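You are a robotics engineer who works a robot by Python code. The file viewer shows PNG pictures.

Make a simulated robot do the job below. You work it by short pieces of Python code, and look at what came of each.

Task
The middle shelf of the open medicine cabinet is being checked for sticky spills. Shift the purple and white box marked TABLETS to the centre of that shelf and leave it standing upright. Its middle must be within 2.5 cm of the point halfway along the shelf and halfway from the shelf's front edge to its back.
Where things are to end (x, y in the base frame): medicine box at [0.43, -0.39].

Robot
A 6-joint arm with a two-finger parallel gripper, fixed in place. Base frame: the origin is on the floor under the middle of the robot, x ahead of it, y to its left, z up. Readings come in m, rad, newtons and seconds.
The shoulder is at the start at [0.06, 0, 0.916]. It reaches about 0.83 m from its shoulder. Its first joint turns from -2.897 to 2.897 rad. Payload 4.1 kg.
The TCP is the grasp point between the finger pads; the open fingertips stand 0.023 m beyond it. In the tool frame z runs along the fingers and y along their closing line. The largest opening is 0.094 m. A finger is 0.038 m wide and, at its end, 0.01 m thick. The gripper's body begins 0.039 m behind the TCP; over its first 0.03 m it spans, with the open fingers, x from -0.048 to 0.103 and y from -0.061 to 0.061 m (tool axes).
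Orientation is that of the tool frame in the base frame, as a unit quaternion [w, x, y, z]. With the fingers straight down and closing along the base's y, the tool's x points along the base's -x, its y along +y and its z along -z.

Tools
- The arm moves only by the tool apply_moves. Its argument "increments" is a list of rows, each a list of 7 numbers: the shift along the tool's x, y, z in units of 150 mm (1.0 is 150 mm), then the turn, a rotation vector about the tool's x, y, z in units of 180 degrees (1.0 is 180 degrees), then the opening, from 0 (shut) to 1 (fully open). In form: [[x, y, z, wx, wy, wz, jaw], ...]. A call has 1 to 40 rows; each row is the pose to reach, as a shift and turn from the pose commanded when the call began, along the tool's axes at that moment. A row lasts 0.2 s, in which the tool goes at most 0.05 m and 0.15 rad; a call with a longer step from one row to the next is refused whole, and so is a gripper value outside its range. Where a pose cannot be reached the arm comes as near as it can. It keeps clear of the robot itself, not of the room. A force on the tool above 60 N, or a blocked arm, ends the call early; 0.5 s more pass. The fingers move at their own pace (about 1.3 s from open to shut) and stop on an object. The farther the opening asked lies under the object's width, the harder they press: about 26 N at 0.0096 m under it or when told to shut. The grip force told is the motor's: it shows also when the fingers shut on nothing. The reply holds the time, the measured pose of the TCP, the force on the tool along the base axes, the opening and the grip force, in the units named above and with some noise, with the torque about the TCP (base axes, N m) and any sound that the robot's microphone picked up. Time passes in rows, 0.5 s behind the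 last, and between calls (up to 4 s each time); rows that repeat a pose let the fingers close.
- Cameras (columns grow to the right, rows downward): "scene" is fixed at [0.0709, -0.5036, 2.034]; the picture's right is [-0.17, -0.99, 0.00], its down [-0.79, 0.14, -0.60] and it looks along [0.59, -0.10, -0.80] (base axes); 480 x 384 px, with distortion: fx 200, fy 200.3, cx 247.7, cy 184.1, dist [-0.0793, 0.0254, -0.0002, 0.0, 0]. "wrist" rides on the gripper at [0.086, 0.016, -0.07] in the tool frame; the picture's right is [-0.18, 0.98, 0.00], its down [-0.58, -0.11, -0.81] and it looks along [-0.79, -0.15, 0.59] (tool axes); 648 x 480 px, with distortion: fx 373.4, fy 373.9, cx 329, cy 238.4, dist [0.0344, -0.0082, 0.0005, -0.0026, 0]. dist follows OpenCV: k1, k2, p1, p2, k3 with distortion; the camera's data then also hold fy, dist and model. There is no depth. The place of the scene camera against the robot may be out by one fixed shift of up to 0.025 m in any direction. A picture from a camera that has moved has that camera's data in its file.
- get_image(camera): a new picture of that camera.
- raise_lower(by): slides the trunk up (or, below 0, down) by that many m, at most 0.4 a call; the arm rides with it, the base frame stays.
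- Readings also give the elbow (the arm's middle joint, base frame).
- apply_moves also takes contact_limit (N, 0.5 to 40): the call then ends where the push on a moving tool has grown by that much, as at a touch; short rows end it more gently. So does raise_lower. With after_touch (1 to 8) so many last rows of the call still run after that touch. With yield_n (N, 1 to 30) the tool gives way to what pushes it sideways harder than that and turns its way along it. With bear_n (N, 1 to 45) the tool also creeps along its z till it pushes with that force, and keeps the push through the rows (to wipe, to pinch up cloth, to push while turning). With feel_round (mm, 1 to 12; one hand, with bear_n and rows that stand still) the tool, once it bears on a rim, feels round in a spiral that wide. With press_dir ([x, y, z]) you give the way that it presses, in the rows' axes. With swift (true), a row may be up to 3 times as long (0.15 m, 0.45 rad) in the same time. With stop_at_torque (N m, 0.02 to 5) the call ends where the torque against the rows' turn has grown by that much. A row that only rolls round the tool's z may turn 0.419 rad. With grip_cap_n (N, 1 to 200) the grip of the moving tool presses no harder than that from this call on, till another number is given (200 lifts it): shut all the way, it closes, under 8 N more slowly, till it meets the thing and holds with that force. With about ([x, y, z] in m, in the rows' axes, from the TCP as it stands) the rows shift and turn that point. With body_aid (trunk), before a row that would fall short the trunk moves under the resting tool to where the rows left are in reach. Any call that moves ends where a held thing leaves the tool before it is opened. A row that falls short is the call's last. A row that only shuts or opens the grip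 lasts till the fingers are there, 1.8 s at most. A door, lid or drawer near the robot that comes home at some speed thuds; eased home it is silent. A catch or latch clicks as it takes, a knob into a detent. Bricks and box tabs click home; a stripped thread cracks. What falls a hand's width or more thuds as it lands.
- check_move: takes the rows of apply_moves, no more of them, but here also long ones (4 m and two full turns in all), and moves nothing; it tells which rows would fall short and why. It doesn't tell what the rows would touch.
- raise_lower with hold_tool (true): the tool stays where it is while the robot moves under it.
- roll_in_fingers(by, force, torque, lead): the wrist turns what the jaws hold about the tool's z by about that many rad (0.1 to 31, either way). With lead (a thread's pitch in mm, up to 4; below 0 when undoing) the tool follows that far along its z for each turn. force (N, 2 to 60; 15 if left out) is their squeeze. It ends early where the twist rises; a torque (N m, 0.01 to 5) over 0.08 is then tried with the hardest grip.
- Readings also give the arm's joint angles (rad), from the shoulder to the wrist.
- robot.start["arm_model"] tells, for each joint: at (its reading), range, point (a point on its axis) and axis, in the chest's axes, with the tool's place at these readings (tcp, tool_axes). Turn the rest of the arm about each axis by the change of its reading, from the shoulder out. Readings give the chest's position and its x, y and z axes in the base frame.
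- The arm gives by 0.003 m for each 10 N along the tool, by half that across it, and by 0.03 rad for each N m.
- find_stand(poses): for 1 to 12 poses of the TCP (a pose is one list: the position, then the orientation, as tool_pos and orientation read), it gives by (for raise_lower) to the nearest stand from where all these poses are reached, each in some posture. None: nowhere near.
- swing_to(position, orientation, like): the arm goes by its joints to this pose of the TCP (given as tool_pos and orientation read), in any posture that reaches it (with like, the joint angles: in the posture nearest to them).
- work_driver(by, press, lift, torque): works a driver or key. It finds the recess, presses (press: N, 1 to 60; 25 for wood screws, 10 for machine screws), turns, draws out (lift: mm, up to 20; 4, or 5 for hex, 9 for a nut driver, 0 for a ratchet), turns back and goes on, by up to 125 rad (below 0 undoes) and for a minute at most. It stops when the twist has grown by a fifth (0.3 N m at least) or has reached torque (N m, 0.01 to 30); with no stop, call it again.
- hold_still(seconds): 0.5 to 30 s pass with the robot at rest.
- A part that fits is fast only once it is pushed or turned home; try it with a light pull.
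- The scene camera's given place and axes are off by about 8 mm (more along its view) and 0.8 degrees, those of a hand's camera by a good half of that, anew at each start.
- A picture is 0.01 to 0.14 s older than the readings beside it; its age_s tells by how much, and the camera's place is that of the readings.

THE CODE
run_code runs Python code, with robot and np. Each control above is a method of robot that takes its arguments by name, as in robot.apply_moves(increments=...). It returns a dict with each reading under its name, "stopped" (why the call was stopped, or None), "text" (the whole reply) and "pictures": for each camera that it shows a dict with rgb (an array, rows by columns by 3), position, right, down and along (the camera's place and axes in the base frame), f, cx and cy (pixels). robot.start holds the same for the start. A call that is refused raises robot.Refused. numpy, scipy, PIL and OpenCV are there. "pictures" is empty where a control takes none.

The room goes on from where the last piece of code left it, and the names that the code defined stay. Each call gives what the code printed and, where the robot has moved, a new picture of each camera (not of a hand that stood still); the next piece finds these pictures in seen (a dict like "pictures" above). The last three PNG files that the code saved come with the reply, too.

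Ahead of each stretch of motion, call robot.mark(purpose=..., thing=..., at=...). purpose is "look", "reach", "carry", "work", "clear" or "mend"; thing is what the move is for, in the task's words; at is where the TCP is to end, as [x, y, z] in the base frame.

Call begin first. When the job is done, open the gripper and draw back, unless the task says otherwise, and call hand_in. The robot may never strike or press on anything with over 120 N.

Request:
begin()

```text
The code runs in /workdir/runs/start0.
t: 0.0
tool_pos: [0.3902, -0.1051, 1.221]
orientation: [0.0, -0.001, 1.0, 0.0]
wrist_force: [-1.5, -0.4, 0.1]
torque: [0.03, 0.01, -0.02]
gripper_width: 0.0938
grip_force: 0.0
joint angles: [0.307, 0.065, 0.0, 1.077, 0.0, 2.0, -0.307]
elbow: [0.1123, -0.014, 1.2279]
trunk travel left (down, up): [-0.346, 0.244]
chest position: [0.0006, -0.0003, 0.9159]
chest axes: [[1.0, 0.0, 0.0], [0.0, 1.0, 0.0], [0.0, 0.0, 1.0]]
at 0 s; pictures: scene, wrist
```

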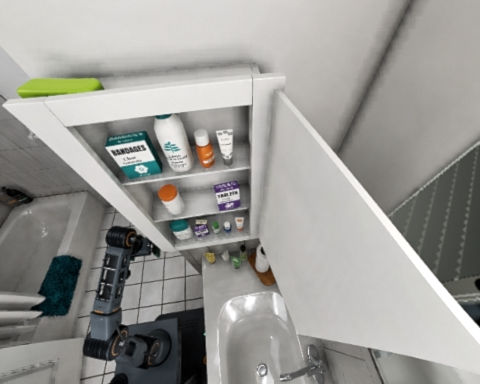

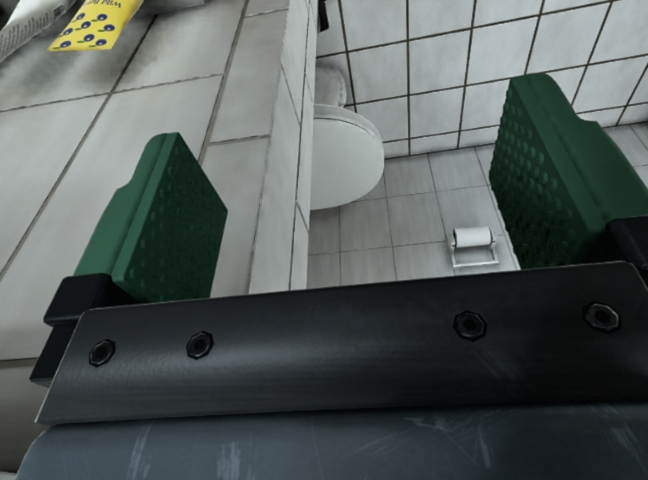

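```python
from PIL import Image
import cv2
s=robot.start
for k,v in s.items():
    if k not in('pictures',): print(k,v)
for c,p in s['pictures'].items():
    print(c,{k:v for k,v in p.items() if k!='rgb'})
im=Image.fromarray(s['pictures']['scene']['rgb'])
im.resize((1440,1152),Image.LANCZOS).save('full.png')
im.crop((130,140,290,290)).resize((1280,1200),Image.LANCZOS).save('crop.png')
```

```text
stopped None
text t: 0.0
tool_pos: [0.3902, -0.1051, 1.221]
orientation: [0.0, -0.001, 1.0, 0.0]
wrist_force: [-1.5, -0.4, 0.1]
torque: [0.03, 0.01, -0.02]
gripper_width: 0.0938
grip_force: 0.0
joint angles: [0.307, 0.065, 0.0, 1.077, 0.0, 2.0, -0.307]
elbow: [0.1123, -0.014, 1.2279]
trunk travel left (down, up): [-0.346, 0.244]
chest position: [0.0006, -0.0003, 0.9159]
chest axes: [[1.0, 0.0, 0.0], [0.0, 1.0, 0.0], [0.0, 0.0, 1.0]]
t 0.0
tool_pos [0.3902, -0.1051, 1.221]
orientation [0.0, -0.001, 1.0, 0.0]
wrist_force [-1.5, -0.4, 0.1]
torque [0.03, 0.01, -0.02]
gripper_width 0.0938
grip_force 0.0
joint angles [0.307, 0.065, 0.0, 1.077, 0.0, 2.0, -0.307]
elbow [0.1123, -0.014, 1.2279]
trunk travel left (down, up) [-0.346, 0.244]
chest position [0.0006, -0.0003, 0.9159]
chest axes [[1.0, 0.0, 0.0], [0.0, 1.0, 0.0], [0.0, 0.0, 1.0]]
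arm_model {'at': [0.30788, 0.06388, 0.0, 1.07739, 0.0, 2.00032, -0.30788], 'range': [[-2.86234, 2.86234], [-1.46608, 2.05949], [0.0, 0.0], [0.03491, 2.56563], [-2.86234, 2.86234], [-2.00713, 2.00713], [-3.00197, 3.00197]], 'point': [[0.06, 0.0, -0.1608], [0.06, 0.0, 0.0001], [0.0657, -0.0018, 0.0935], [0.1134, -0.017, 0.3093], [0.1925, -0.0422, 0.3871], [0.3909, -0.1053, 0.4825], [0.3909, -0.1053, 0.4125]], 'axis': [[0.0, 0.0, -1.0], [0.3031, 0.953, 0.0], [0.0, 0.0, 0.0], [0.3031, 0.953, 0.0], [0.8664, -0.2755, 0.4165], [0.3031, 0.953, 0.0], [0.0, 0.0, -1.0]], 'slides': [False, False, False, False, False, False, False], 'tcp': [0.3909, -0.1053, 0.3055], 'tool_axes': [[-1.0, 0.0, 0.0], [0.0, 1.0, 0.0], [0.0, 0.0, -1.0]]}
scene {'position': array([ 0.0709, -0.5036,  2.034 ]), 'right': array([-0.1695, -0.9855,  0.    ]), 'down': array([-0.7916,  0.1361, -0.5957]), 'along': array([ 0.5871, -0.101 , -0.8032]), 'f': 200.0, 'cx': 247.7, 'cy': 184.1, 'fy': 200.3, 'dist': array([-0.0793,  0.0254, -0.0002,  0.    ,  0.    ]), 'model': 'radial', 'age_s': 0.111}
wrist {'position': array([ 0.3047, -0.0893,  1.2913]), 'right': array([0.1842, 0.9829, 0.0012]), 'down': array([ 0.5813, -0.1099,  0.8062]), 'along': array([ 0.7926, -0.1478, -0.5916]), 'f': 373.4, 'cx': 329.0, 'cy': 238.4, 'fy': 373.9, 'dist': array([ 0.0344, -0.0082,  0.0005, -0.0026,  0.    ]), 'model': 'radial', 'age_s': 0.118}
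at 0 s; pictures: full.png, crop.png
```

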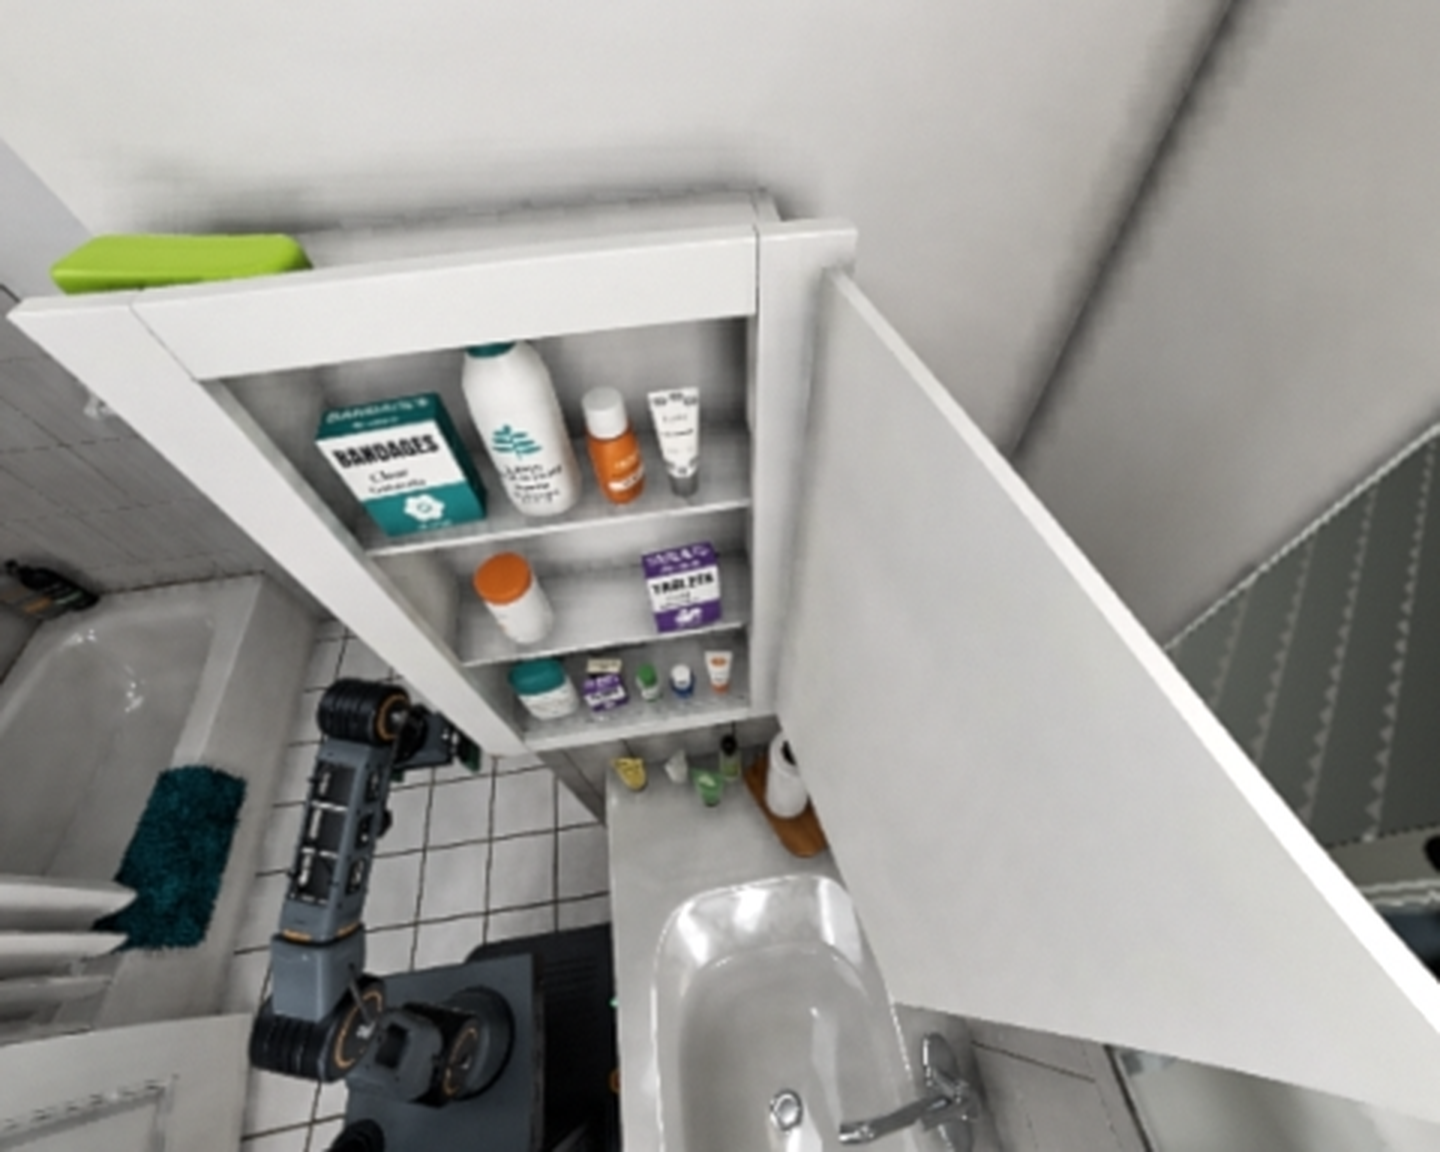

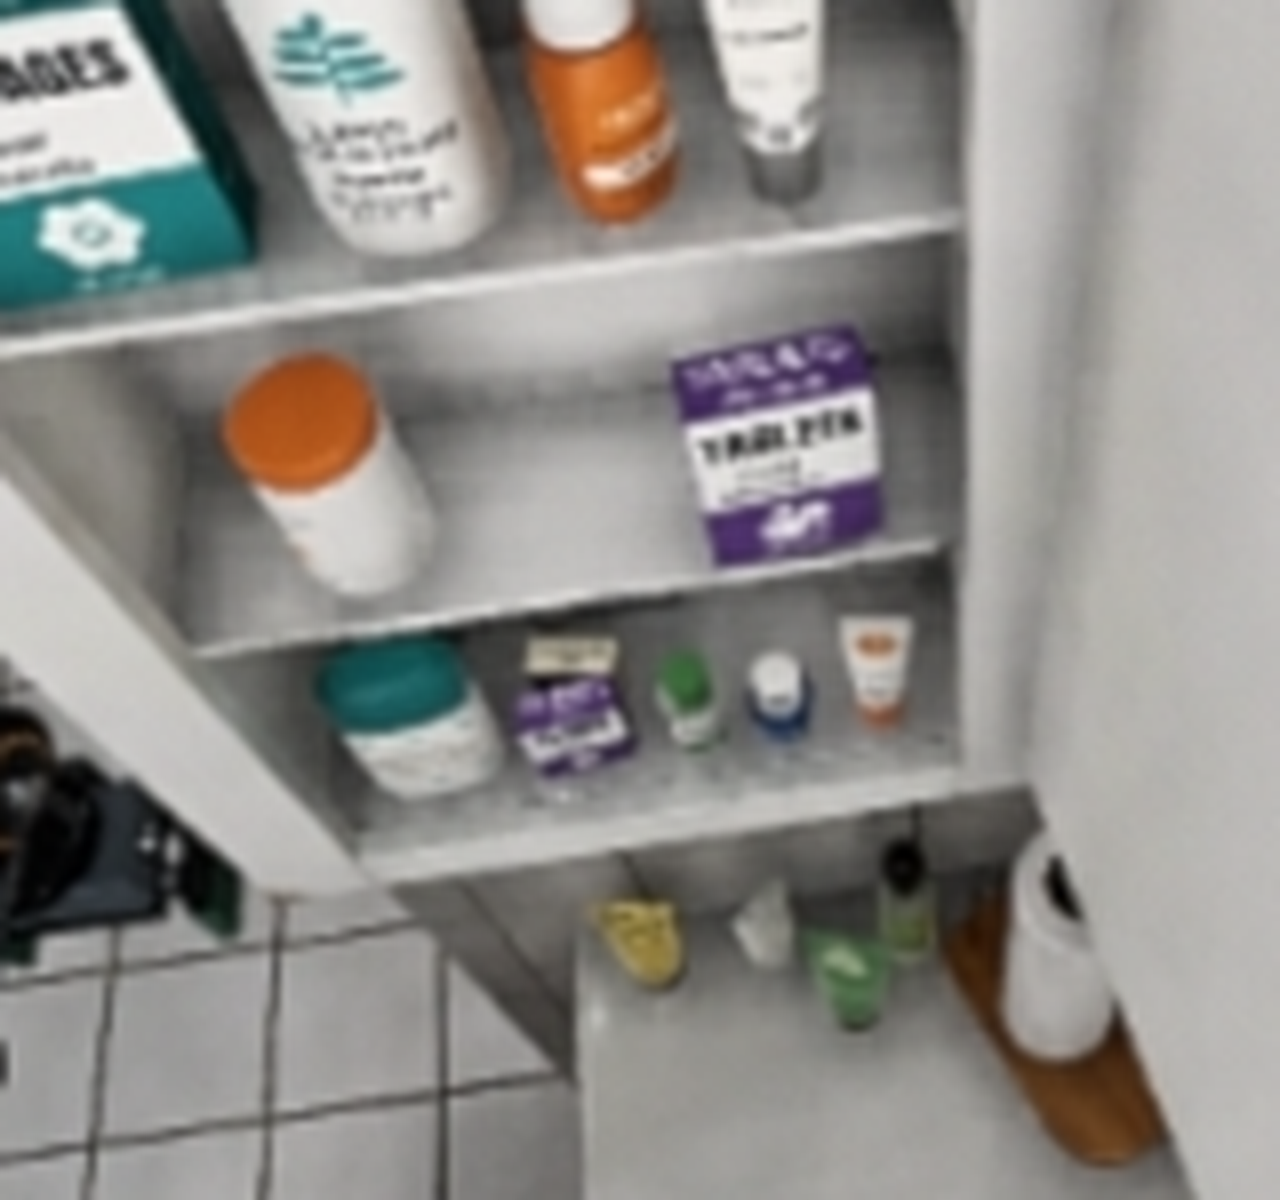

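```python
def ray(p,u,v):
    K=np.array([[p['f'],0,p['cx']],[0,p['fy'],p['cy']],[0,0,1]])
    n=cv2.undistortPointsIter(np.array([[[u,v]]],float),K,p['dist'],None,None,(cv2.TERM_CRITERIA_COUNT|cv2.TERM_CRITERIA_EPS,100,1e-9))[0,0]
    d=n[0]*p['right']+n[1]*p['down']+p['along']
    return p['position'],d/np.linalg.norm(d)
def hit(p,u,v,ax,val):
    o,d=ray(p,u,v); return o+d*(val-o[ax])/d[ax]
def proj(p,X):
    X=np.atleast_2d(np.array(X,float))
    K=np.array([[p['f'],0,p['cx']],[0,p['fy'],p['cy']],[0,0,1]])
    Rm=np.array([p['right'],p['down'],p['along']])
    c=(X-p['position'])@Rm.T
    return cv2.projectPoints(c,np.zeros(3),np.zeros(3),K,p['dist'])[0][:,0]
def avg(cam,n=10):
    ps=[robot.get_image(camera=cam)['pictures'][cam] for i in range(n)]
    p=dict(ps[-1]); p['rgb']=np.clip(np.mean([q['rgb'].astype(float) for q in ps],0),0,255).astype(np.uint8); return p
def crop(p,box,sc,name,grid=10):
    from PIL import ImageDraw
    im=Image.fromarray(p['rgb']).crop(box).resize(((box[2]-box[0])*sc,(box[3]-box[1])*sc),Image.BICUBIC)
    d=ImageDraw.Draw(im)
    for u in range(-(-box[0]//grid)*grid,box[2],grid):
        x=(u-box[0]+.5)*sc; d.line([x,0,x,8],fill='red'); d.text((x+2,8),str(u),fill='red')
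    for v in range(-(-box[1]//grid)*grid,box[3],grid):
        y=(v-box[1]+.5)*sc; d.line([0,y,8,y],fill='red'); d.text((10,y-4),str(v),fill='red')
    im.save(name); return im
S0=avg('scene',12)
crop(S0,(140,160,270,260),10,'a.png')
crop(S0,(0,50,300,270),5,'b.png',20)
np.set_printoptions(precision=4,suppress=True)
c8=lambda x,y:(130+x/8-.5,140+y/8-.5)
f3=lambda x,y:(x/3-.5,y/3-.5)
pts={'mid FL':c8(190,655),'mid FR':c8(945,545),'mid BL':c8(185,430),'mid BR':c8(950,345)}
for z in [1.40,1.44,1.48,1.52,1.56]:
    print(z,{k:hit(S0,*v,2,z) for k,v in pts.items()})
```

```text
1.4 {'mid FL': array([ 0.4296, -0.2272,  1.4   ]), 'mid FR': array([ 0.4296, -0.565 ,  1.4   ]), 'mid BL': array([ 0.5533, -0.2121,  1.4   ]), 'mid BR': array([ 0.5411, -0.5867,  1.4   ])}
1.44 {'mid FL': array([ 0.407 , -0.2446,  1.44  ]), 'mid FR': array([ 0.407 , -0.5612,  1.44  ]), 'mid BL': array([ 0.5229, -0.2305,  1.44  ]), 'mid BR': array([ 0.5115, -0.5815,  1.44  ])}
1.48 {'mid FL': array([ 0.3844, -0.2621,  1.48  ]), 'mid FR': array([ 0.3844, -0.5573,  1.48  ]), 'mid BL': array([ 0.4924, -0.2489,  1.48  ]), 'mid BR': array([ 0.4818, -0.5762,  1.48  ])}
1.52 {'mid FL': array([ 0.3617, -0.2795,  1.52  ]), 'mid FR': array([ 0.3617, -0.5534,  1.52  ]), 'mid BL': array([ 0.462 , -0.2673,  1.52  ]), 'mid BR': array([ 0.4521, -0.571 ,  1.52  ])}
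1.56 {'mid FL': array([ 0.3391, -0.2969,  1.56  ]), 'mid FR': array([ 0.3391, -0.5495,  1.56  ]), 'mid BL': array([ 0.4316, -0.2856,  1.56  ]), 'mid BR': array([ 0.4225, -0.5657,  1.56  ])}
at 0 s; pictures: a.png, b.png
```

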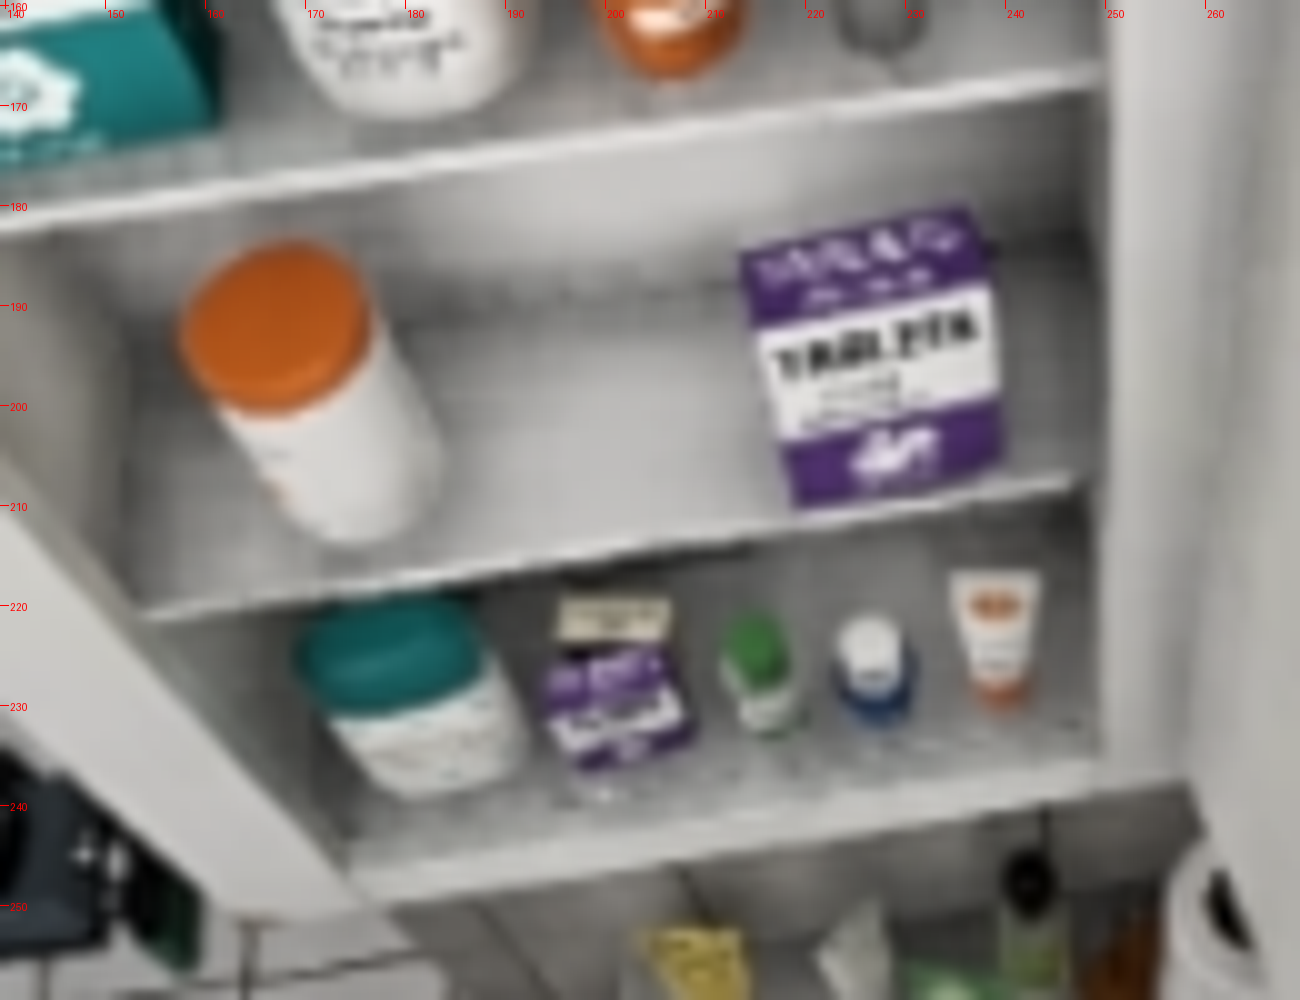

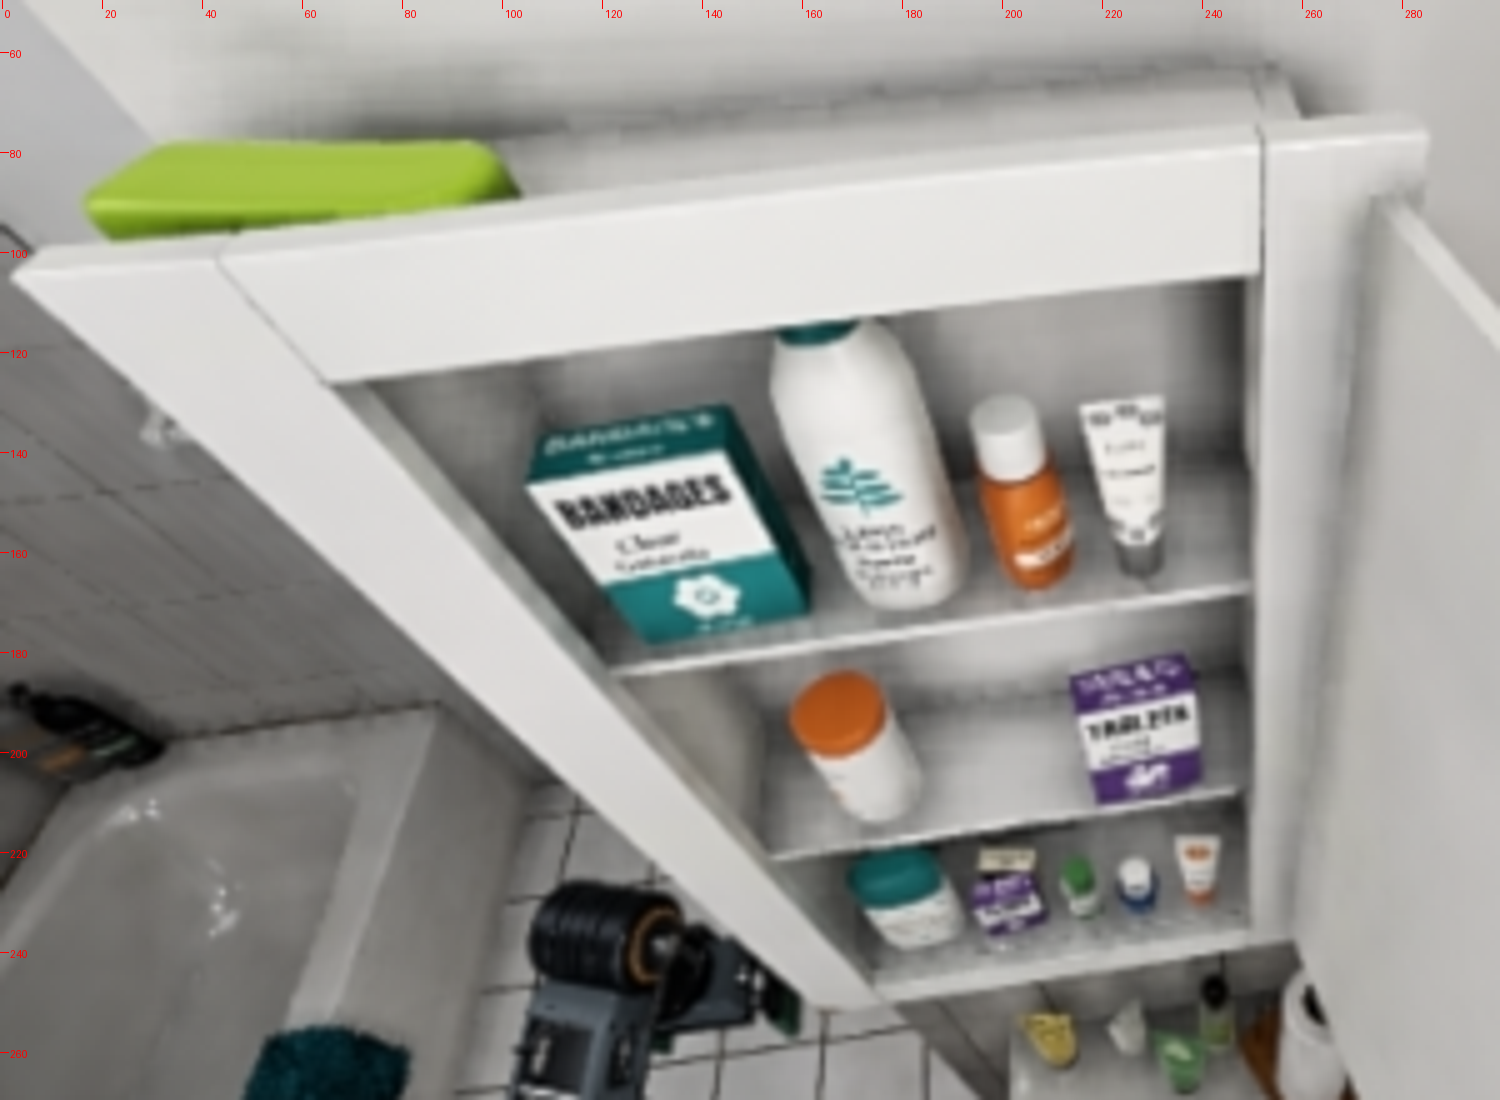

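```python
from scipy.spatial.transform import Rotation as Rot
from PIL import ImageDraw
am=s['arm_model']
def fk(q,chest):
    q=np.array(q,float); T=np.eye(4); pts=[];axs=[]
    for i in range(7):
        a=np.array(am['axis'][i]); p=np.array(am['point'][i])
        pts.append(T[:3,:3]@p+T[:3,3]+chest); axs.append(T[:3,:3]@a)
        if np.linalg.norm(a)<.5: continue
        R=Rot.from_rotvec(a/np.linalg.norm(a)*(q[i]-am['at'][i])).as_matrix()
        M=np.eye(4);M[:3,:3]=R;M[:3,3]=p-R@p; T=T@M
    return T[:3,:3]@np.array(am['tcp'])+T[:3,3]+chest, T[:3,:3]@np.array(am['tool_axes']).T, np.array(pts),np.array(axs)
tcp,Rt,P,A=fk(s['joint angles'],np.array(s['chest position']))
print(tcp,P)
box=(70,210,200,384);sc=7
im=crop(S0,box,sc,'a.png');d=ImageDraw.Draw(im)
X=list(P)+[tcp,tcp+[0,.047,-.023],tcp+[0,-.047,-.023],tcp+[0.019,-.052,-.023],tcp+[-0.019,-.052,-.023],s['pictures']['wrist']['position']]
for uv in proj(S0,X):
    x,y=(uv-box[:2]+.5)*sc; d.ellipse([x-3,y-3,x+3,y+3],fill='red')
im.save('a.png')
a10=lambda x,y:(140+x/10-.5,160+y/10-.5)
b5=lambda x,y:(x/5-.5,50+y/5-.5)
z=1.48
for k,v in dict(boxBL=a10(793,512),boxBR=a10(1004,467),shelfFL=a10(140,610),shelfFR=a10(1075,477),bottleF=a10(355,546)).items(): print(k,hit(S0,*v,2,z))
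for k,v,x in [('boxTFL',a10(752,330),.392),('boxTFR',a10(990,284),.396),('topshelfL',b5(612,668),.386),('topshelfR',b5(1248,583),.386),('botL',b5(872,985),.37),('botR',b5(1250,930),.37),
  ('frame inner TL',b5(328,383),.37),('frame inner TR',b5(1260,272),.37),('frame outer TL',b5(10,275),.37),('frame outer TR',b5(1428,135),.37),('frame outer BL',b5(812,1010),.37),('frame outer BR',b5(1295,940),.37),('door top hinge',b5(1385,200),.36)]:
    print(k,hit(S0,*v,0,x))
```

```text
[ 0.392  -0.1054  1.2211] [[ 0.0606 -0.0003  0.7551]
 [ 0.0606 -0.0003  0.916 ]
 [ 0.0664 -0.0021  1.0094]
 [ 0.1143 -0.0174  1.2251]
 [ 0.1935 -0.0425  1.3029]
 [ 0.392  -0.1055  1.3981]
 [ 0.392  -0.1054  1.3281]]
boxBL [ 0.3887 -0.466   1.48  ]
boxBR [ 0.3937 -0.5339  1.48  ]
shelfFL [ 0.3873 -0.2625  1.48  ]
shelfFR [ 0.3862 -0.5556  1.48  ]
bottleF [ 0.3992 -0.3286  1.48  ]
boxTFL [ 0.392  -0.4662  1.5769]
boxTFR [ 0.396  -0.5334  1.5774]
topshelfL [ 0.386  -0.2624  1.6743]
topshelfR [ 0.386  -0.5612  1.6745]
botL [ 0.37   -0.2698  1.2915]
botR [ 0.37   -0.5623  1.2835]
frame inner TL [ 0.37   -0.2599  1.847 ]
frame inner TR [ 0.37   -0.5615  1.8483]
frame outer TL [ 0.37   -0.2077  1.8896]
frame outer TR [ 0.37   -0.6138  1.8904]
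frame outer BL [ 0.37   -0.2127  1.2587]
frame outer BR [ 0.37   -0.6002  1.2462]
door top hinge [ 0.36   -0.5989  1.8756]
at 0 s; pictures: a.png
```

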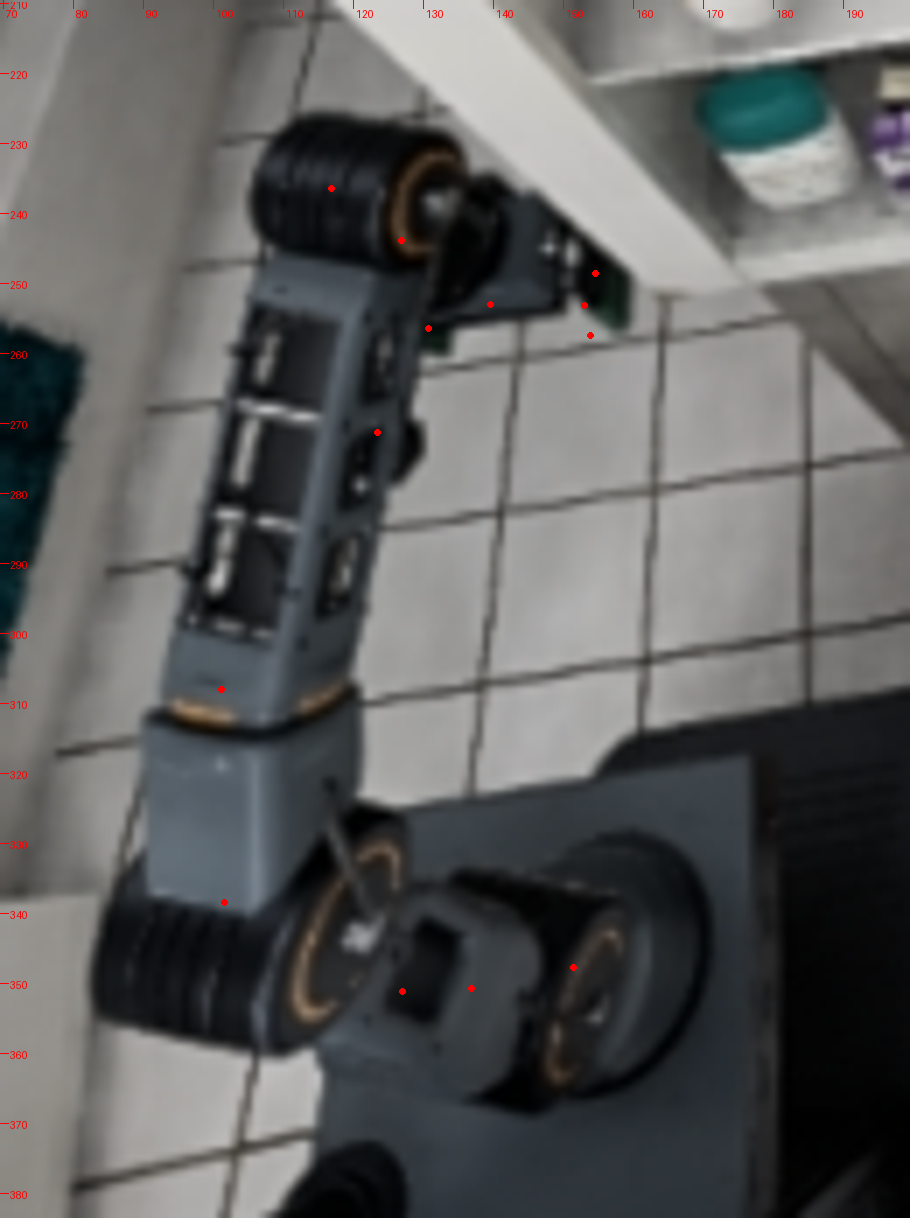

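```python
print('door bottom',hit(S0,*f3(780,718),2,1.26),hit(S0,*f3(895,1003),2,1.26))
print('door top',hit(S0,*f3(835,275),2,1.875),hit(S0,*f3(1435,1020),2,1.875))
from scipy.optimize import least_squares
rng=np.array(am['range']); idx=[0,1,3,4,5,6]
def ik(p,R,chest,q0):
    def f(x):
        q=np.zeros(7);q[idx]=x; t,Rr,_,_=fk(q,chest)
        return np.r_[(t-p)*5,Rot.from_matrix(Rr@R.T).as_rotvec()]
    r=least_squares(f,np.clip(np.array(q0)[idx],rng[idx,0]+1e-4,rng[idx,1]-1e-4),bounds=(rng[idx,0],rng[idx,1]))
    q=np.zeros(7);q[idx]=r.x; return q,np.linalg.norm(r.fun)
Rg=np.array([[0,0,1],[0,-1,0],[1,0,0]],float).T
def quat(R):
    q=Rot.from_matrix(R).as_quat(); return [q[3],q[0],q[1],q[2]]
ch0=np.array(s['chest position'])
for p in [(0.29,-0.47,1.545),(0.40,-0.485,1.54),(0.40,-0.485,1.56),(0.425,-0.39,1.55)]:
    for q0 in ([1.2,.6,0,.7,1.5,1.3,1],[1.2,.6,0,.7,-1.5,-1.3,1],[1.2,.6,0,.7,1.5,1.3,-1],[1.2,.6,0,.7,-1.5,-1.3,-1]):
        q,e=ik(np.array(p),Rg,ch0+[0,0,.24],q0)
        if e<.02: print(p,q,round(e,4))
print(robot.find_stand(poses=[[0.29,-0.47,1.545]+quat(Rg),[0.40,-0.485,1.55]+quat(Rg),[0.425,-0.39,1.55]+quat(Rg)])['text'])
W0=s['pictures']['wrist']
for uv in [(255,280),(290,0),(307,280),(316,0),(213,290)]:
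    print(uv,[hit(W0,*uv,0,x) for x in (.39,.49,.59)])
```

```text
door bottom [ 0.3585 -0.6013  1.26  ] [ 0.0249 -0.6578  1.26  ]
door top [ 0.3558 -0.6     1.875 ] [ 0.0379 -0.6498  1.875 ]
(0.29, -0.47, 1.545) [1.4595 0.3965 0.     0.9348 1.5443 1.4626 1.8118] 0.0
(0.29, -0.47, 1.545) [ 1.4596  0.3965  0.      0.9349 -1.5973 -1.4628 -1.3298] 0.0
(0.29, -0.47, 1.545) [1.4595 0.3965 0.     0.9348 1.5443 1.4626 1.8118] 0.0
(0.29, -0.47, 1.545) [ 1.4596  0.3965  0.      0.9349 -1.5973 -1.4628 -1.3298] 0.0
(0.4, -0.485, 1.54) [1.2473 0.5978 0.     0.6332 1.4596 1.2664 1.9277] 0.0
(0.4, -0.485, 1.54) [ 1.2474  0.5978  0.      0.6333 -1.682  -1.2666 -1.2139] 0.0
(0.4, -0.485, 1.54) [1.2473 0.5978 0.     0.6332 1.4596 1.2664 1.9277] 0.0
(0.4, -0.485, 1.54) [ 1.2474  0.5978  0.      0.6333 -1.682  -1.2666 -1.2139] 0.0
(0.4, -0.485, 1.56) [1.2473 0.7161 0.     0.3582 1.4125 1.2875 2.09  ] 0.0
(0.4, -0.485, 1.56) [ 1.2474  0.7161  0.      0.3583 -1.7291 -1.2877 -1.0516] 0.0
(0.4, -0.485, 1.56) [1.2473 0.7161 0.     0.3582 1.4125 1.2875 2.09  ] 0.0
(0.4, -0.485, 1.56) [ 1.2474  0.7161  0.      0.3583 -1.7291 -1.2877 -1.0516] 0.0
(0.425, -0.39, 1.55) [1.1224 0.2368 0.     1.1443 1.4803 1.1309 1.7808] 0.0
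(0.425, -0.39, 1.55) [ 1.1225  0.2368  0.      1.1444 -1.6613 -1.1311 -1.3607] 0.0
(0.425, -0.39, 1.55) [1.1224 0.2368 0.     1.1443 1.4803 1.1309 1.7808] 0.0
(0.425, -0.39, 1.55) [ 1.1225  0.2368  0.      1.1444 -1.6613 -1.1311 -1.3607] 0.0
by: None
(255, 280) [array([ 0.39  , -0.1261,  1.2391]), array([ 0.49  , -0.1692,  1.1779]), array([ 0.59  , -0.2124,  1.1166])]
(290, 0) [array([ 0.39  , -0.1267,  1.0612]), array([ 0.49  , -0.1706,  0.7915]), array([ 0.59  , -0.2145,  0.5217])]
(307, 280) [array([ 0.39  , -0.1113,  1.2407]), array([ 0.49  , -0.137 ,  1.1814]), array([ 0.59  , -0.1627,  1.1221])]
(316, 0) [array([ 0.39  , -0.1119,  1.068 ]), array([ 0.49  , -0.1384,  0.8062]), array([ 0.59  , -0.1649,  0.5444])]
(213, 290) [array([ 0.39  , -0.1381,  1.2409]), array([ 0.49  , -0.1952,  1.1819]), array([ 0.59  , -0.2524,  1.1229])]
at 0 s; pictures: scene, wrist
```

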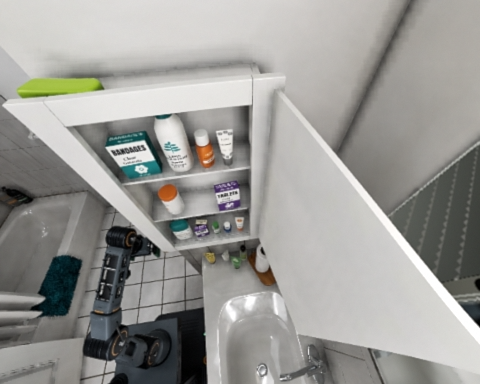

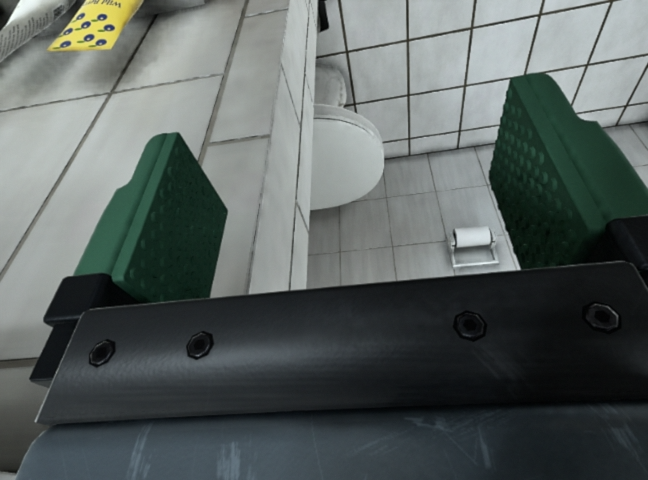

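```python
def Rof(yaw=0,pitch=0):  # pitch>0: fingers up
    return Rot.from_euler('z',yaw,degrees=True).as_matrix()@Rot.from_euler('y',-pitch,degrees=True).as_matrix()@Rg
for p in [(0.29,-0.47,1.545),(0.425,-0.39,1.55),(0.40,-0.485,1.50),(0.40,-0.485,1.52),(0.40,-0.485,1.53),(0.40,-0.485,1.54),(0.40,-0.485,1.55)]:
    print(p,[(y,pt,robot.find_stand(poses=[list(p)+quat(Rof(y,pt))])['text']) for y,pt in [(0,0),(0,5),(0,10),(4,0),(-5,0)]])
```

```text
(0.29, -0.47, 1.545) [(0, 0, 'by: None'), (0, 5, 'by: None'), (0, 10, 'by: 0.2'), (4, 0, 'by: None'), (-5, 0, 'by: None')]
(0.425, -0.39, 1.55) [(0, 0, 'by: 0.2'), (0, 5, 'by: 0.2'), (0, 10, 'by: 0.2'), (4, 0, 'by: None'), (-5, 0, 'by: 0.2')]
(0.4, -0.485, 1.5) [(0, 0, 'by: None'), (0, 5, 'by: None'), (0, 10, 'by: None'), (4, 0, 'by: None'), (-5, 0, 'by: None')]
(0.4, -0.485, 1.52) [(0, 0, 'by: None'), (0, 5, 'by: None'), (0, 10, 'by: None'), (4, 0, 'by: None'), (-5, 0, 'by: None')]
(0.4, -0.485, 1.53) [(0, 0, 'by: None'), (0, 5, 'by: None'), (0, 10, 'by: None'), (4, 0, 'by: None'), (-5, 0, 'by: None')]
(0.4, -0.485, 1.54) [(0, 0, 'by: None'), (0, 5, 'by: None'), (0, 10, 'by: None'), (4, 0, 'by: None'), (-5, 0, 'by: None')]
(0.4, -0.485, 1.55) [(0, 0, 'by: None'), (0, 5, 'by: None'), (0, 10, 'by: None'), (4, 0, 'by: None'), (-5, 0, 'by: None')]
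at 0 s; pictures: scene, wrist
```

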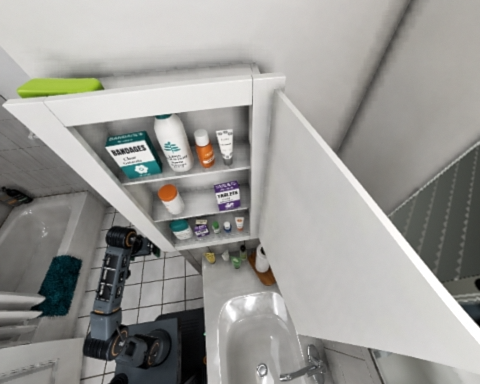

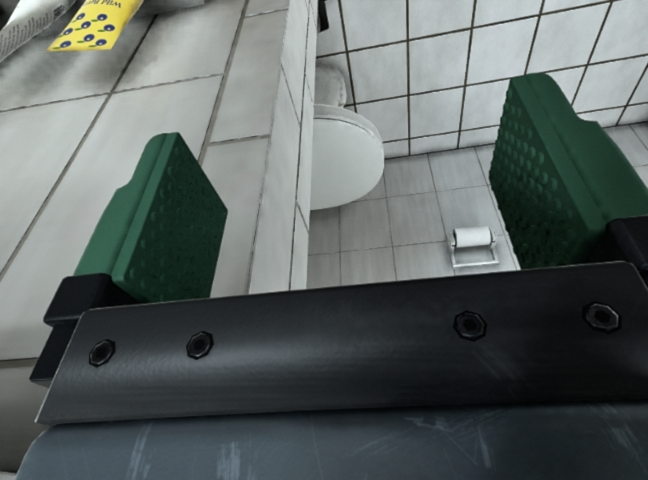

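```python
def Rq(q): return Rot.from_quat([q[1],q[2],q[3],q[0]]).as_matrix()
cmd_p=np.array(s['tool_pos']); cmd_R=Rq(s['orientation'])
def rows_of(poses,p0=None,R0=None):
    p0=cmd_p if p0 is None else p0; R0=cmd_R if R0 is None else R0
    return [[float(v) for v in np.r_[R0.T@(p-p0)/.15,Rot.from_matrix(R0.T@R).as_rotvec()/np.pi,j]] for p,R,j in poses]
qs=np.array(s['joint angles'])
for name,q0 in (('A',[1.2,.6,0,.7,1.5,1.3,1]),):
    qe,e=ik(np.array([.29,-.47,1.30]),Rg,ch0,q0)
    path=[]
    for t in np.linspace(0,1,27)[1:]:
        q=qs+(qe-qs)*t; p,R,P,_=fk(q,ch0); path.append((p,R,1.0))
        print(round(t,2),p,'wrist',P[5],'z',R[:,2],'x',R[:,0])
ext=[(np.array(p),Rg,1.0) for p in [(.33,-.485,1.30),(.37,-.485,1.30),(.40,-.485,1.30),(.40,-.485,1.31),(.40,-.485,1.32),(.40,-.485,1.33)]]
print(robot.check_move(increments=rows_of(path+ext))['text'])
```

```text
0.04 [ 0.3972 -0.1135  1.2183] wrist [ 0.392  -0.1218  1.3951] z [ 0.0297  0.0472 -0.9984] x [-0.9945  0.1015 -0.0247]
0.08 [ 0.4022 -0.122   1.216 ] wrist [ 0.391  -0.1384  1.3919] z [ 0.0629  0.0928 -0.9937] x [-0.978   0.2043 -0.0428]
0.12 [ 0.4068 -0.131   1.2143] wrist [ 0.3893 -0.1551  1.3887] z [ 0.0993  0.1364 -0.9857] x [-0.9503  0.3067 -0.0533]
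0.15 [ 0.4112 -0.1405  1.213 ] wrist [ 0.3866 -0.1719  1.3855] z [ 0.1386  0.1776 -0.9743] x [-0.9118  0.4068 -0.0555]
0.19 [ 0.4151 -0.1505  1.2123] wrist [ 0.3831 -0.1888  1.3822] z [ 0.1807  0.216  -0.9595] x [-0.863   0.5028 -0.0493]
0.23 [ 0.4186 -0.1612  1.2122] wrist [ 0.3787 -0.2056  1.3788] z [ 0.2253  0.2512 -0.9414] x [-0.8045  0.5929 -0.0343]
0.27 [ 0.4216 -0.1724  1.2126] wrist [ 0.3734 -0.2224  1.3754] z [ 0.2722  0.2828 -0.9197] x [-0.7375  0.6753 -0.0106]
0.31 [ 0.424  -0.1842  1.2136] wrist [ 0.3672 -0.2392  1.3719] z [ 0.321   0.3105 -0.8947] x [-0.6631  0.7482  0.0218]
0.35 [ 0.4258 -0.1966  1.2151] wrist [ 0.3601 -0.2557  1.3684] z [ 0.3713  0.334  -0.8663] x [-0.5829  0.8101  0.0625]
0.38 [ 0.427  -0.2097  1.2171] wrist [ 0.3521 -0.2721  1.3648] z [ 0.4228  0.353  -0.8346] x [-0.4986  0.8597  0.111 ]
0.42 [ 0.4273 -0.2233  1.2196] wrist [ 0.3432 -0.2883  1.3612] z [ 0.4751  0.3672 -0.7997] x [-0.4119  0.8959  0.1666]
0.46 [ 0.4268 -0.2375  1.2227] wrist [ 0.3334 -0.3042  1.3575] z [ 0.5275  0.3764 -0.7616] x [-0.3249  0.9177  0.2285]
0.5 [ 0.4254 -0.2524  1.2262] wrist [ 0.3228 -0.3197  1.3537] z [ 0.5797  0.3804 -0.7205] x [-0.2395  0.9248  0.2956]
0.54 [ 0.423  -0.2677  1.2301] wrist [ 0.3112 -0.3348  1.3499] z [ 0.6312  0.3793 -0.6766] x [-0.1579  0.9169  0.3666]
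0.58 [ 0.4195 -0.2836  1.2345] wrist [ 0.2989 -0.3496  1.346 ] z [ 0.6813  0.3728 -0.6299] x [-0.0821  0.8941  0.4404]
0.62 [ 0.4148 -0.2999  1.2393] wrist [ 0.2856 -0.3638  1.3421] z [ 0.7296  0.3611 -0.5807] x [-0.0139  0.8569  0.5154]
0.65 [ 0.4089 -0.3166  1.2445] wrist [ 0.2716 -0.3775  1.3381] z [ 0.7755  0.3443 -0.5292] x [0.0448 0.8061 0.5901]
0.69 [ 0.4016 -0.3336  1.2499] wrist [ 0.2568 -0.3906  1.3341] z [ 0.8185  0.3223 -0.4756] x [0.0926 0.7429 0.6629]
0.73 [ 0.393  -0.3509  1.2557] wrist [ 0.2412 -0.4032  1.33  ] z [ 0.858   0.2955 -0.42  ] x [0.1282 0.6687 0.7324]
0.77 [ 0.383  -0.3683  1.2617] wrist [ 0.2248 -0.415   1.3259] z [ 0.8936  0.2641 -0.3628] x [0.1505 0.5852 0.7968]
0.81 [ 0.3715 -0.3857  1.2678] wrist [ 0.2078 -0.4262  1.3217] z [ 0.9248  0.2284 -0.3043] x [0.1591 0.4943 0.8546]
0.85 [ 0.3584 -0.4032  1.2742] wrist [ 0.19   -0.4366  1.3175] z [ 0.9511  0.1888 -0.2446] x [0.1536 0.3979 0.9045]
0.88 [ 0.3437 -0.4204  1.2806] wrist [ 0.1716 -0.4462  1.3132] z [ 0.9721  0.1456 -0.184 ] x [0.1342 0.2982 0.945 ]
0.92 [ 0.3274 -0.4374  1.2871] wrist [ 0.1527 -0.455   1.3088] z [ 0.9874  0.0994 -0.1229] x [0.1015 0.1973 0.9751]
0.96 [ 0.3095 -0.454   1.2936] wrist [ 0.1331 -0.4629  1.3044] z [ 0.9968  0.0507 -0.0614] x [0.0563 0.0972 0.9937]
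1.0 [ 0.29 -0.47  1.3 ] wrist [ 0.113 -0.47   1.3  ] z [ 1. -0.  0.] x [-0. -0.  1.]
would fall short: row 26, 32 (row 26: the arm is stretched; short by 0.025 m and 5.76 rad; the last pose is in reach with the trunk moved by 0.1 m; with body_aid the robot looks for a place from which the rows are in reach)
at 0 s; pictures: scene, wrist
```

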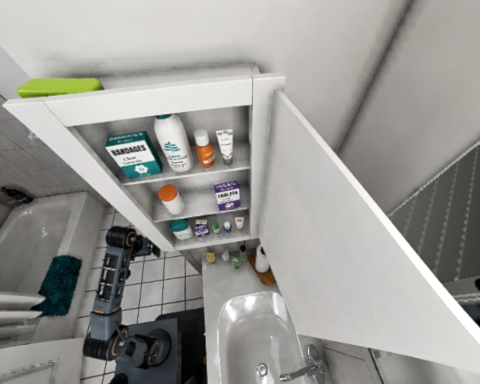

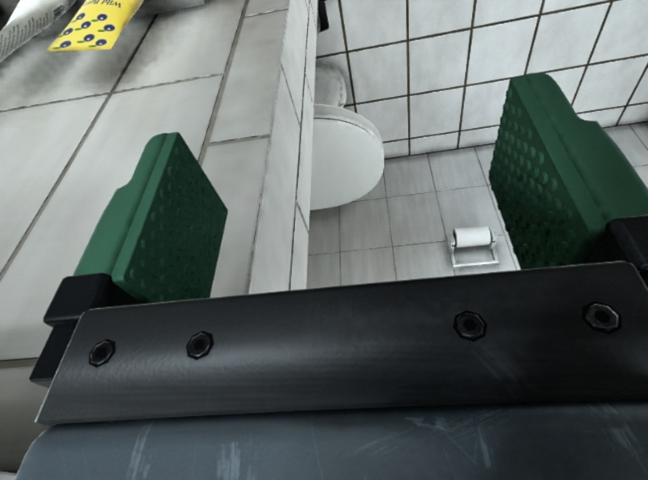

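```python
def rows_of(poses,p0=None,R0=None):
    p0=cmd_p if p0 is None else p0; R0=cmd_R if R0 is None else R0
    out=[];prev=np.zeros(3)
    for p,R,j in poses:
        w=Rot.from_matrix(R0.T@R).as_rotvec(); n=np.linalg.norm(w)
        if n>1e-6:
            w2=w*(n-2*np.pi)/n
            if np.linalg.norm(w2-prev)<np.linalg.norm(w-prev): w=w2
        prev=w; out.append([float(v) for v in np.r_[R0.T@(np.array(p)-p0)/.15,w/np.pi,j]])
    return out
G=np.array([[x,y,z] for x in(-.05,0,.05,.11) for y in(-.063,0,.063) for z in(-.039,-.075,-.11)]+[[x,y,z] for x in(-.019,.019) for y in(-.06,.06) for z in(.023,-.01)])
def dbox(X,lo,hi): return np.linalg.norm(np.maximum(np.maximum(lo-X,X-hi),0),axis=-1)+np.minimum(np.max(np.maximum(lo-X,X-hi),axis=-1),0)
OB=[(np.array([.36,-.62,1.23]),np.array([.6,-.185,1.95])),(np.array([.475,-1,0]),np.array([.7,-.16,2.5])),(np.array([-.3,-1,0]),np.array([.6,-.2,1.08]))]
def clear(q):
    p,R,P,A=fk(q,ch0); X=p+G@R.T
    return min(min(dbox(X,*o).min(),dbox(P[5],*o)-.055) for o in OB)
pre=np.array([.285,-.478,1.295])
qe,e=ik(pre,Rg,ch0,[1.2,.6,0,.7,1.5,1.3,1])
def bez(c,t):
    c1=qs.copy();c2=qe.copy();c1[idx]=c[:6];c2[idx]=c[6:]
    return (1-t)**3*qs+3*(1-t)**2*t*c1+3*(1-t)*t*t*c2+t**3*qe
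ts=np.linspace(0,1,21)
print('start clearance',clear(qs))
def cost(c):
    Q=np.array([bez(c,t) for t in ts]); T=np.array([fk(q,ch0)[0] for q in Q])
    need=np.minimum(.016+ts*.2,.04)
    return np.r_[(np.diff(Q,axis=0)*[1,1,0,1,.7,.7,.5]).ravel(),np.diff(T,axis=0).ravel()*4,[60*max(0,n-clear(q)) for q,n in zip(Q,need)],20*np.maximum(0,Q[1:,5]-(2.0-.3*ts[1:]))]
c0=np.r_[(qs+(qe-qs)/3+[0,-.6,0,.8,0,0,0])[idx],(qs+2*(qe-qs)/3+[0,-.5,0,.6,0,0,0])[idx]]
r=least_squares(cost,c0,max_nfev=40); cb=r.x
for t in ts:
    q=bez(cb,t);p,R,P,_=fk(q,ch0);print(round(t,2),p,'w',P[5],'el',P[3],q.round(2),round(clear(q),3))
```

```text
start clearance 0.016556684745527517
0.0 [ 0.392  -0.1054  1.2211] w [ 0.392  -0.1055  1.3981] el [ 0.1143 -0.0174  1.2251] [ 0.31  0.06  0.    1.08  0.    2.   -0.31] 0.017
0.05 [ 0.3921 -0.0661  1.2052] w [ 0.3605 -0.1002  1.376 ] el [ 0.0704 -0.0036  1.2301] [ 0.32 -0.08  0.    1.32  0.25  1.79 -0.11] 0.029
0.1 [ 0.3858 -0.0391  1.1948] w [ 0.3301 -0.099   1.3517] el [0.0336 0.0096 1.2289] [ 0.35 -0.21  0.    1.51  0.44  1.63  0.07] 0.036
0.15 [ 0.3769 -0.0258  1.1863] w [ 0.3025 -0.1009  1.3282] el [0.0047 0.0229 1.2244] [ 0.39 -0.31  0.    1.68  0.59  1.51  0.22] 0.042
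0.2 [ 0.3673 -0.0239  1.1779] w [ 0.2784 -0.1053  1.3074] el [-0.0162  0.0367  1.2185] [ 0.45 -0.39  0.    1.8   0.69  1.44  0.34] 0.059
0.25 [ 0.3575 -0.0299  1.1695] w [ 0.2578 -0.1116  1.2907] el [-0.0294  0.0505  1.2128] [ 0.51 -0.45  0.    1.9   0.76  1.39  0.45] 0.071
0.3 [ 0.3476 -0.0414  1.1619] w [ 0.2404 -0.12    1.2788] el [-0.0355  0.0636  1.2083] [ 0.59 -0.49  0.    1.96  0.8   1.38  0.54] 0.065
0.35 [ 0.3375 -0.0567  1.156 ] w [ 0.2258 -0.1303  1.2719] el [-0.0353  0.0751  1.2056] [ 0.67 -0.51  0.    2.    0.82  1.39  0.62] 0.052
0.4 [ 0.3269 -0.0747  1.1524] w [ 0.2134 -0.1429  1.2698] el [-0.0298  0.084   1.2049] [ 0.75 -0.52  0.    2.    0.81  1.42  0.68] 0.04
0.45 [ 0.3159 -0.0951  1.1516] w [ 0.2024 -0.1579  1.272 ] el [-0.02    0.0891  1.2063] [ 0.84 -0.51  0.    1.99  0.8   1.47  0.74] 0.04
0.5 [ 0.3044 -0.1176  1.1538] w [ 0.1923 -0.1755  1.278 ] el [-0.0071  0.0897  1.2094] [ 0.93 -0.48  0.    1.96  0.78  1.52  0.8 ] 0.045
0.55 [ 0.2926 -0.142   1.159 ] w [ 0.1824 -0.1958  1.2867] el [0.0074 0.085  1.2137] [ 1.01 -0.44  0.    1.9   0.76  1.58  0.86] 0.045
0.6 [ 0.2812 -0.1686  1.1669] w [ 0.1723 -0.2188  1.2971] el [0.0222 0.0747 1.2187] [ 1.1  -0.39  0.    1.83  0.75  1.64  0.91] 0.04
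0.65 [ 0.2708 -0.1974  1.177 ] w [ 0.1616 -0.2446  1.3081] el [0.0362 0.0587 1.2237] [ 1.18 -0.32  0.    1.75  0.74  1.69  0.97] 0.043
0.7 [ 0.2622 -0.2288  1.1885] w [ 0.1502 -0.2729  1.3183] el [0.0482 0.0373 1.2277] [ 1.25 -0.24  0.    1.65  0.76  1.73  1.04] 0.04
0.75 [ 0.2564 -0.263   1.2009] w [ 0.1384 -0.3035  1.3265] el [0.0577 0.0111 1.23  ] [ 1.32 -0.15  0.    1.54  0.8   1.76  1.12] 0.045
0.8 [ 0.2543 -0.3004  1.2142] w [ 0.1266 -0.3362  1.3314] el [ 0.0643 -0.0191  1.2297] [ 1.38 -0.05  0.    1.43  0.86  1.76  1.22] 0.049
0.85 [ 0.2569 -0.3409  1.2287] w [ 0.116  -0.3705  1.3317] el [ 0.0684 -0.0522  1.2258] [1.42 0.05 0.   1.31 0.97 1.74 1.33] 0.052
0.9 [ 0.2642 -0.3843  1.2459] w [ 0.1081 -0.406   1.3264] el [ 0.0708 -0.0873  1.2178] [1.45 0.17 0.   1.18 1.11 1.69 1.46] 0.052
0.95 [ 0.2749 -0.4301  1.2678] w [ 0.1046 -0.4421  1.3144] el [ 0.0728 -0.123   1.205 ] [1.47 0.29 0.   1.06 1.3  1.6  1.61] 0.051
1.0 [ 0.285 -0.478  1.295] w [ 0.108 -0.478  1.295] el [ 0.0763 -0.1584  1.1871] [1.47 0.41 0.   0.94 1.55 1.47 1.79] 0.052
at 0 s; pictures: none, as the robot has not moved
```

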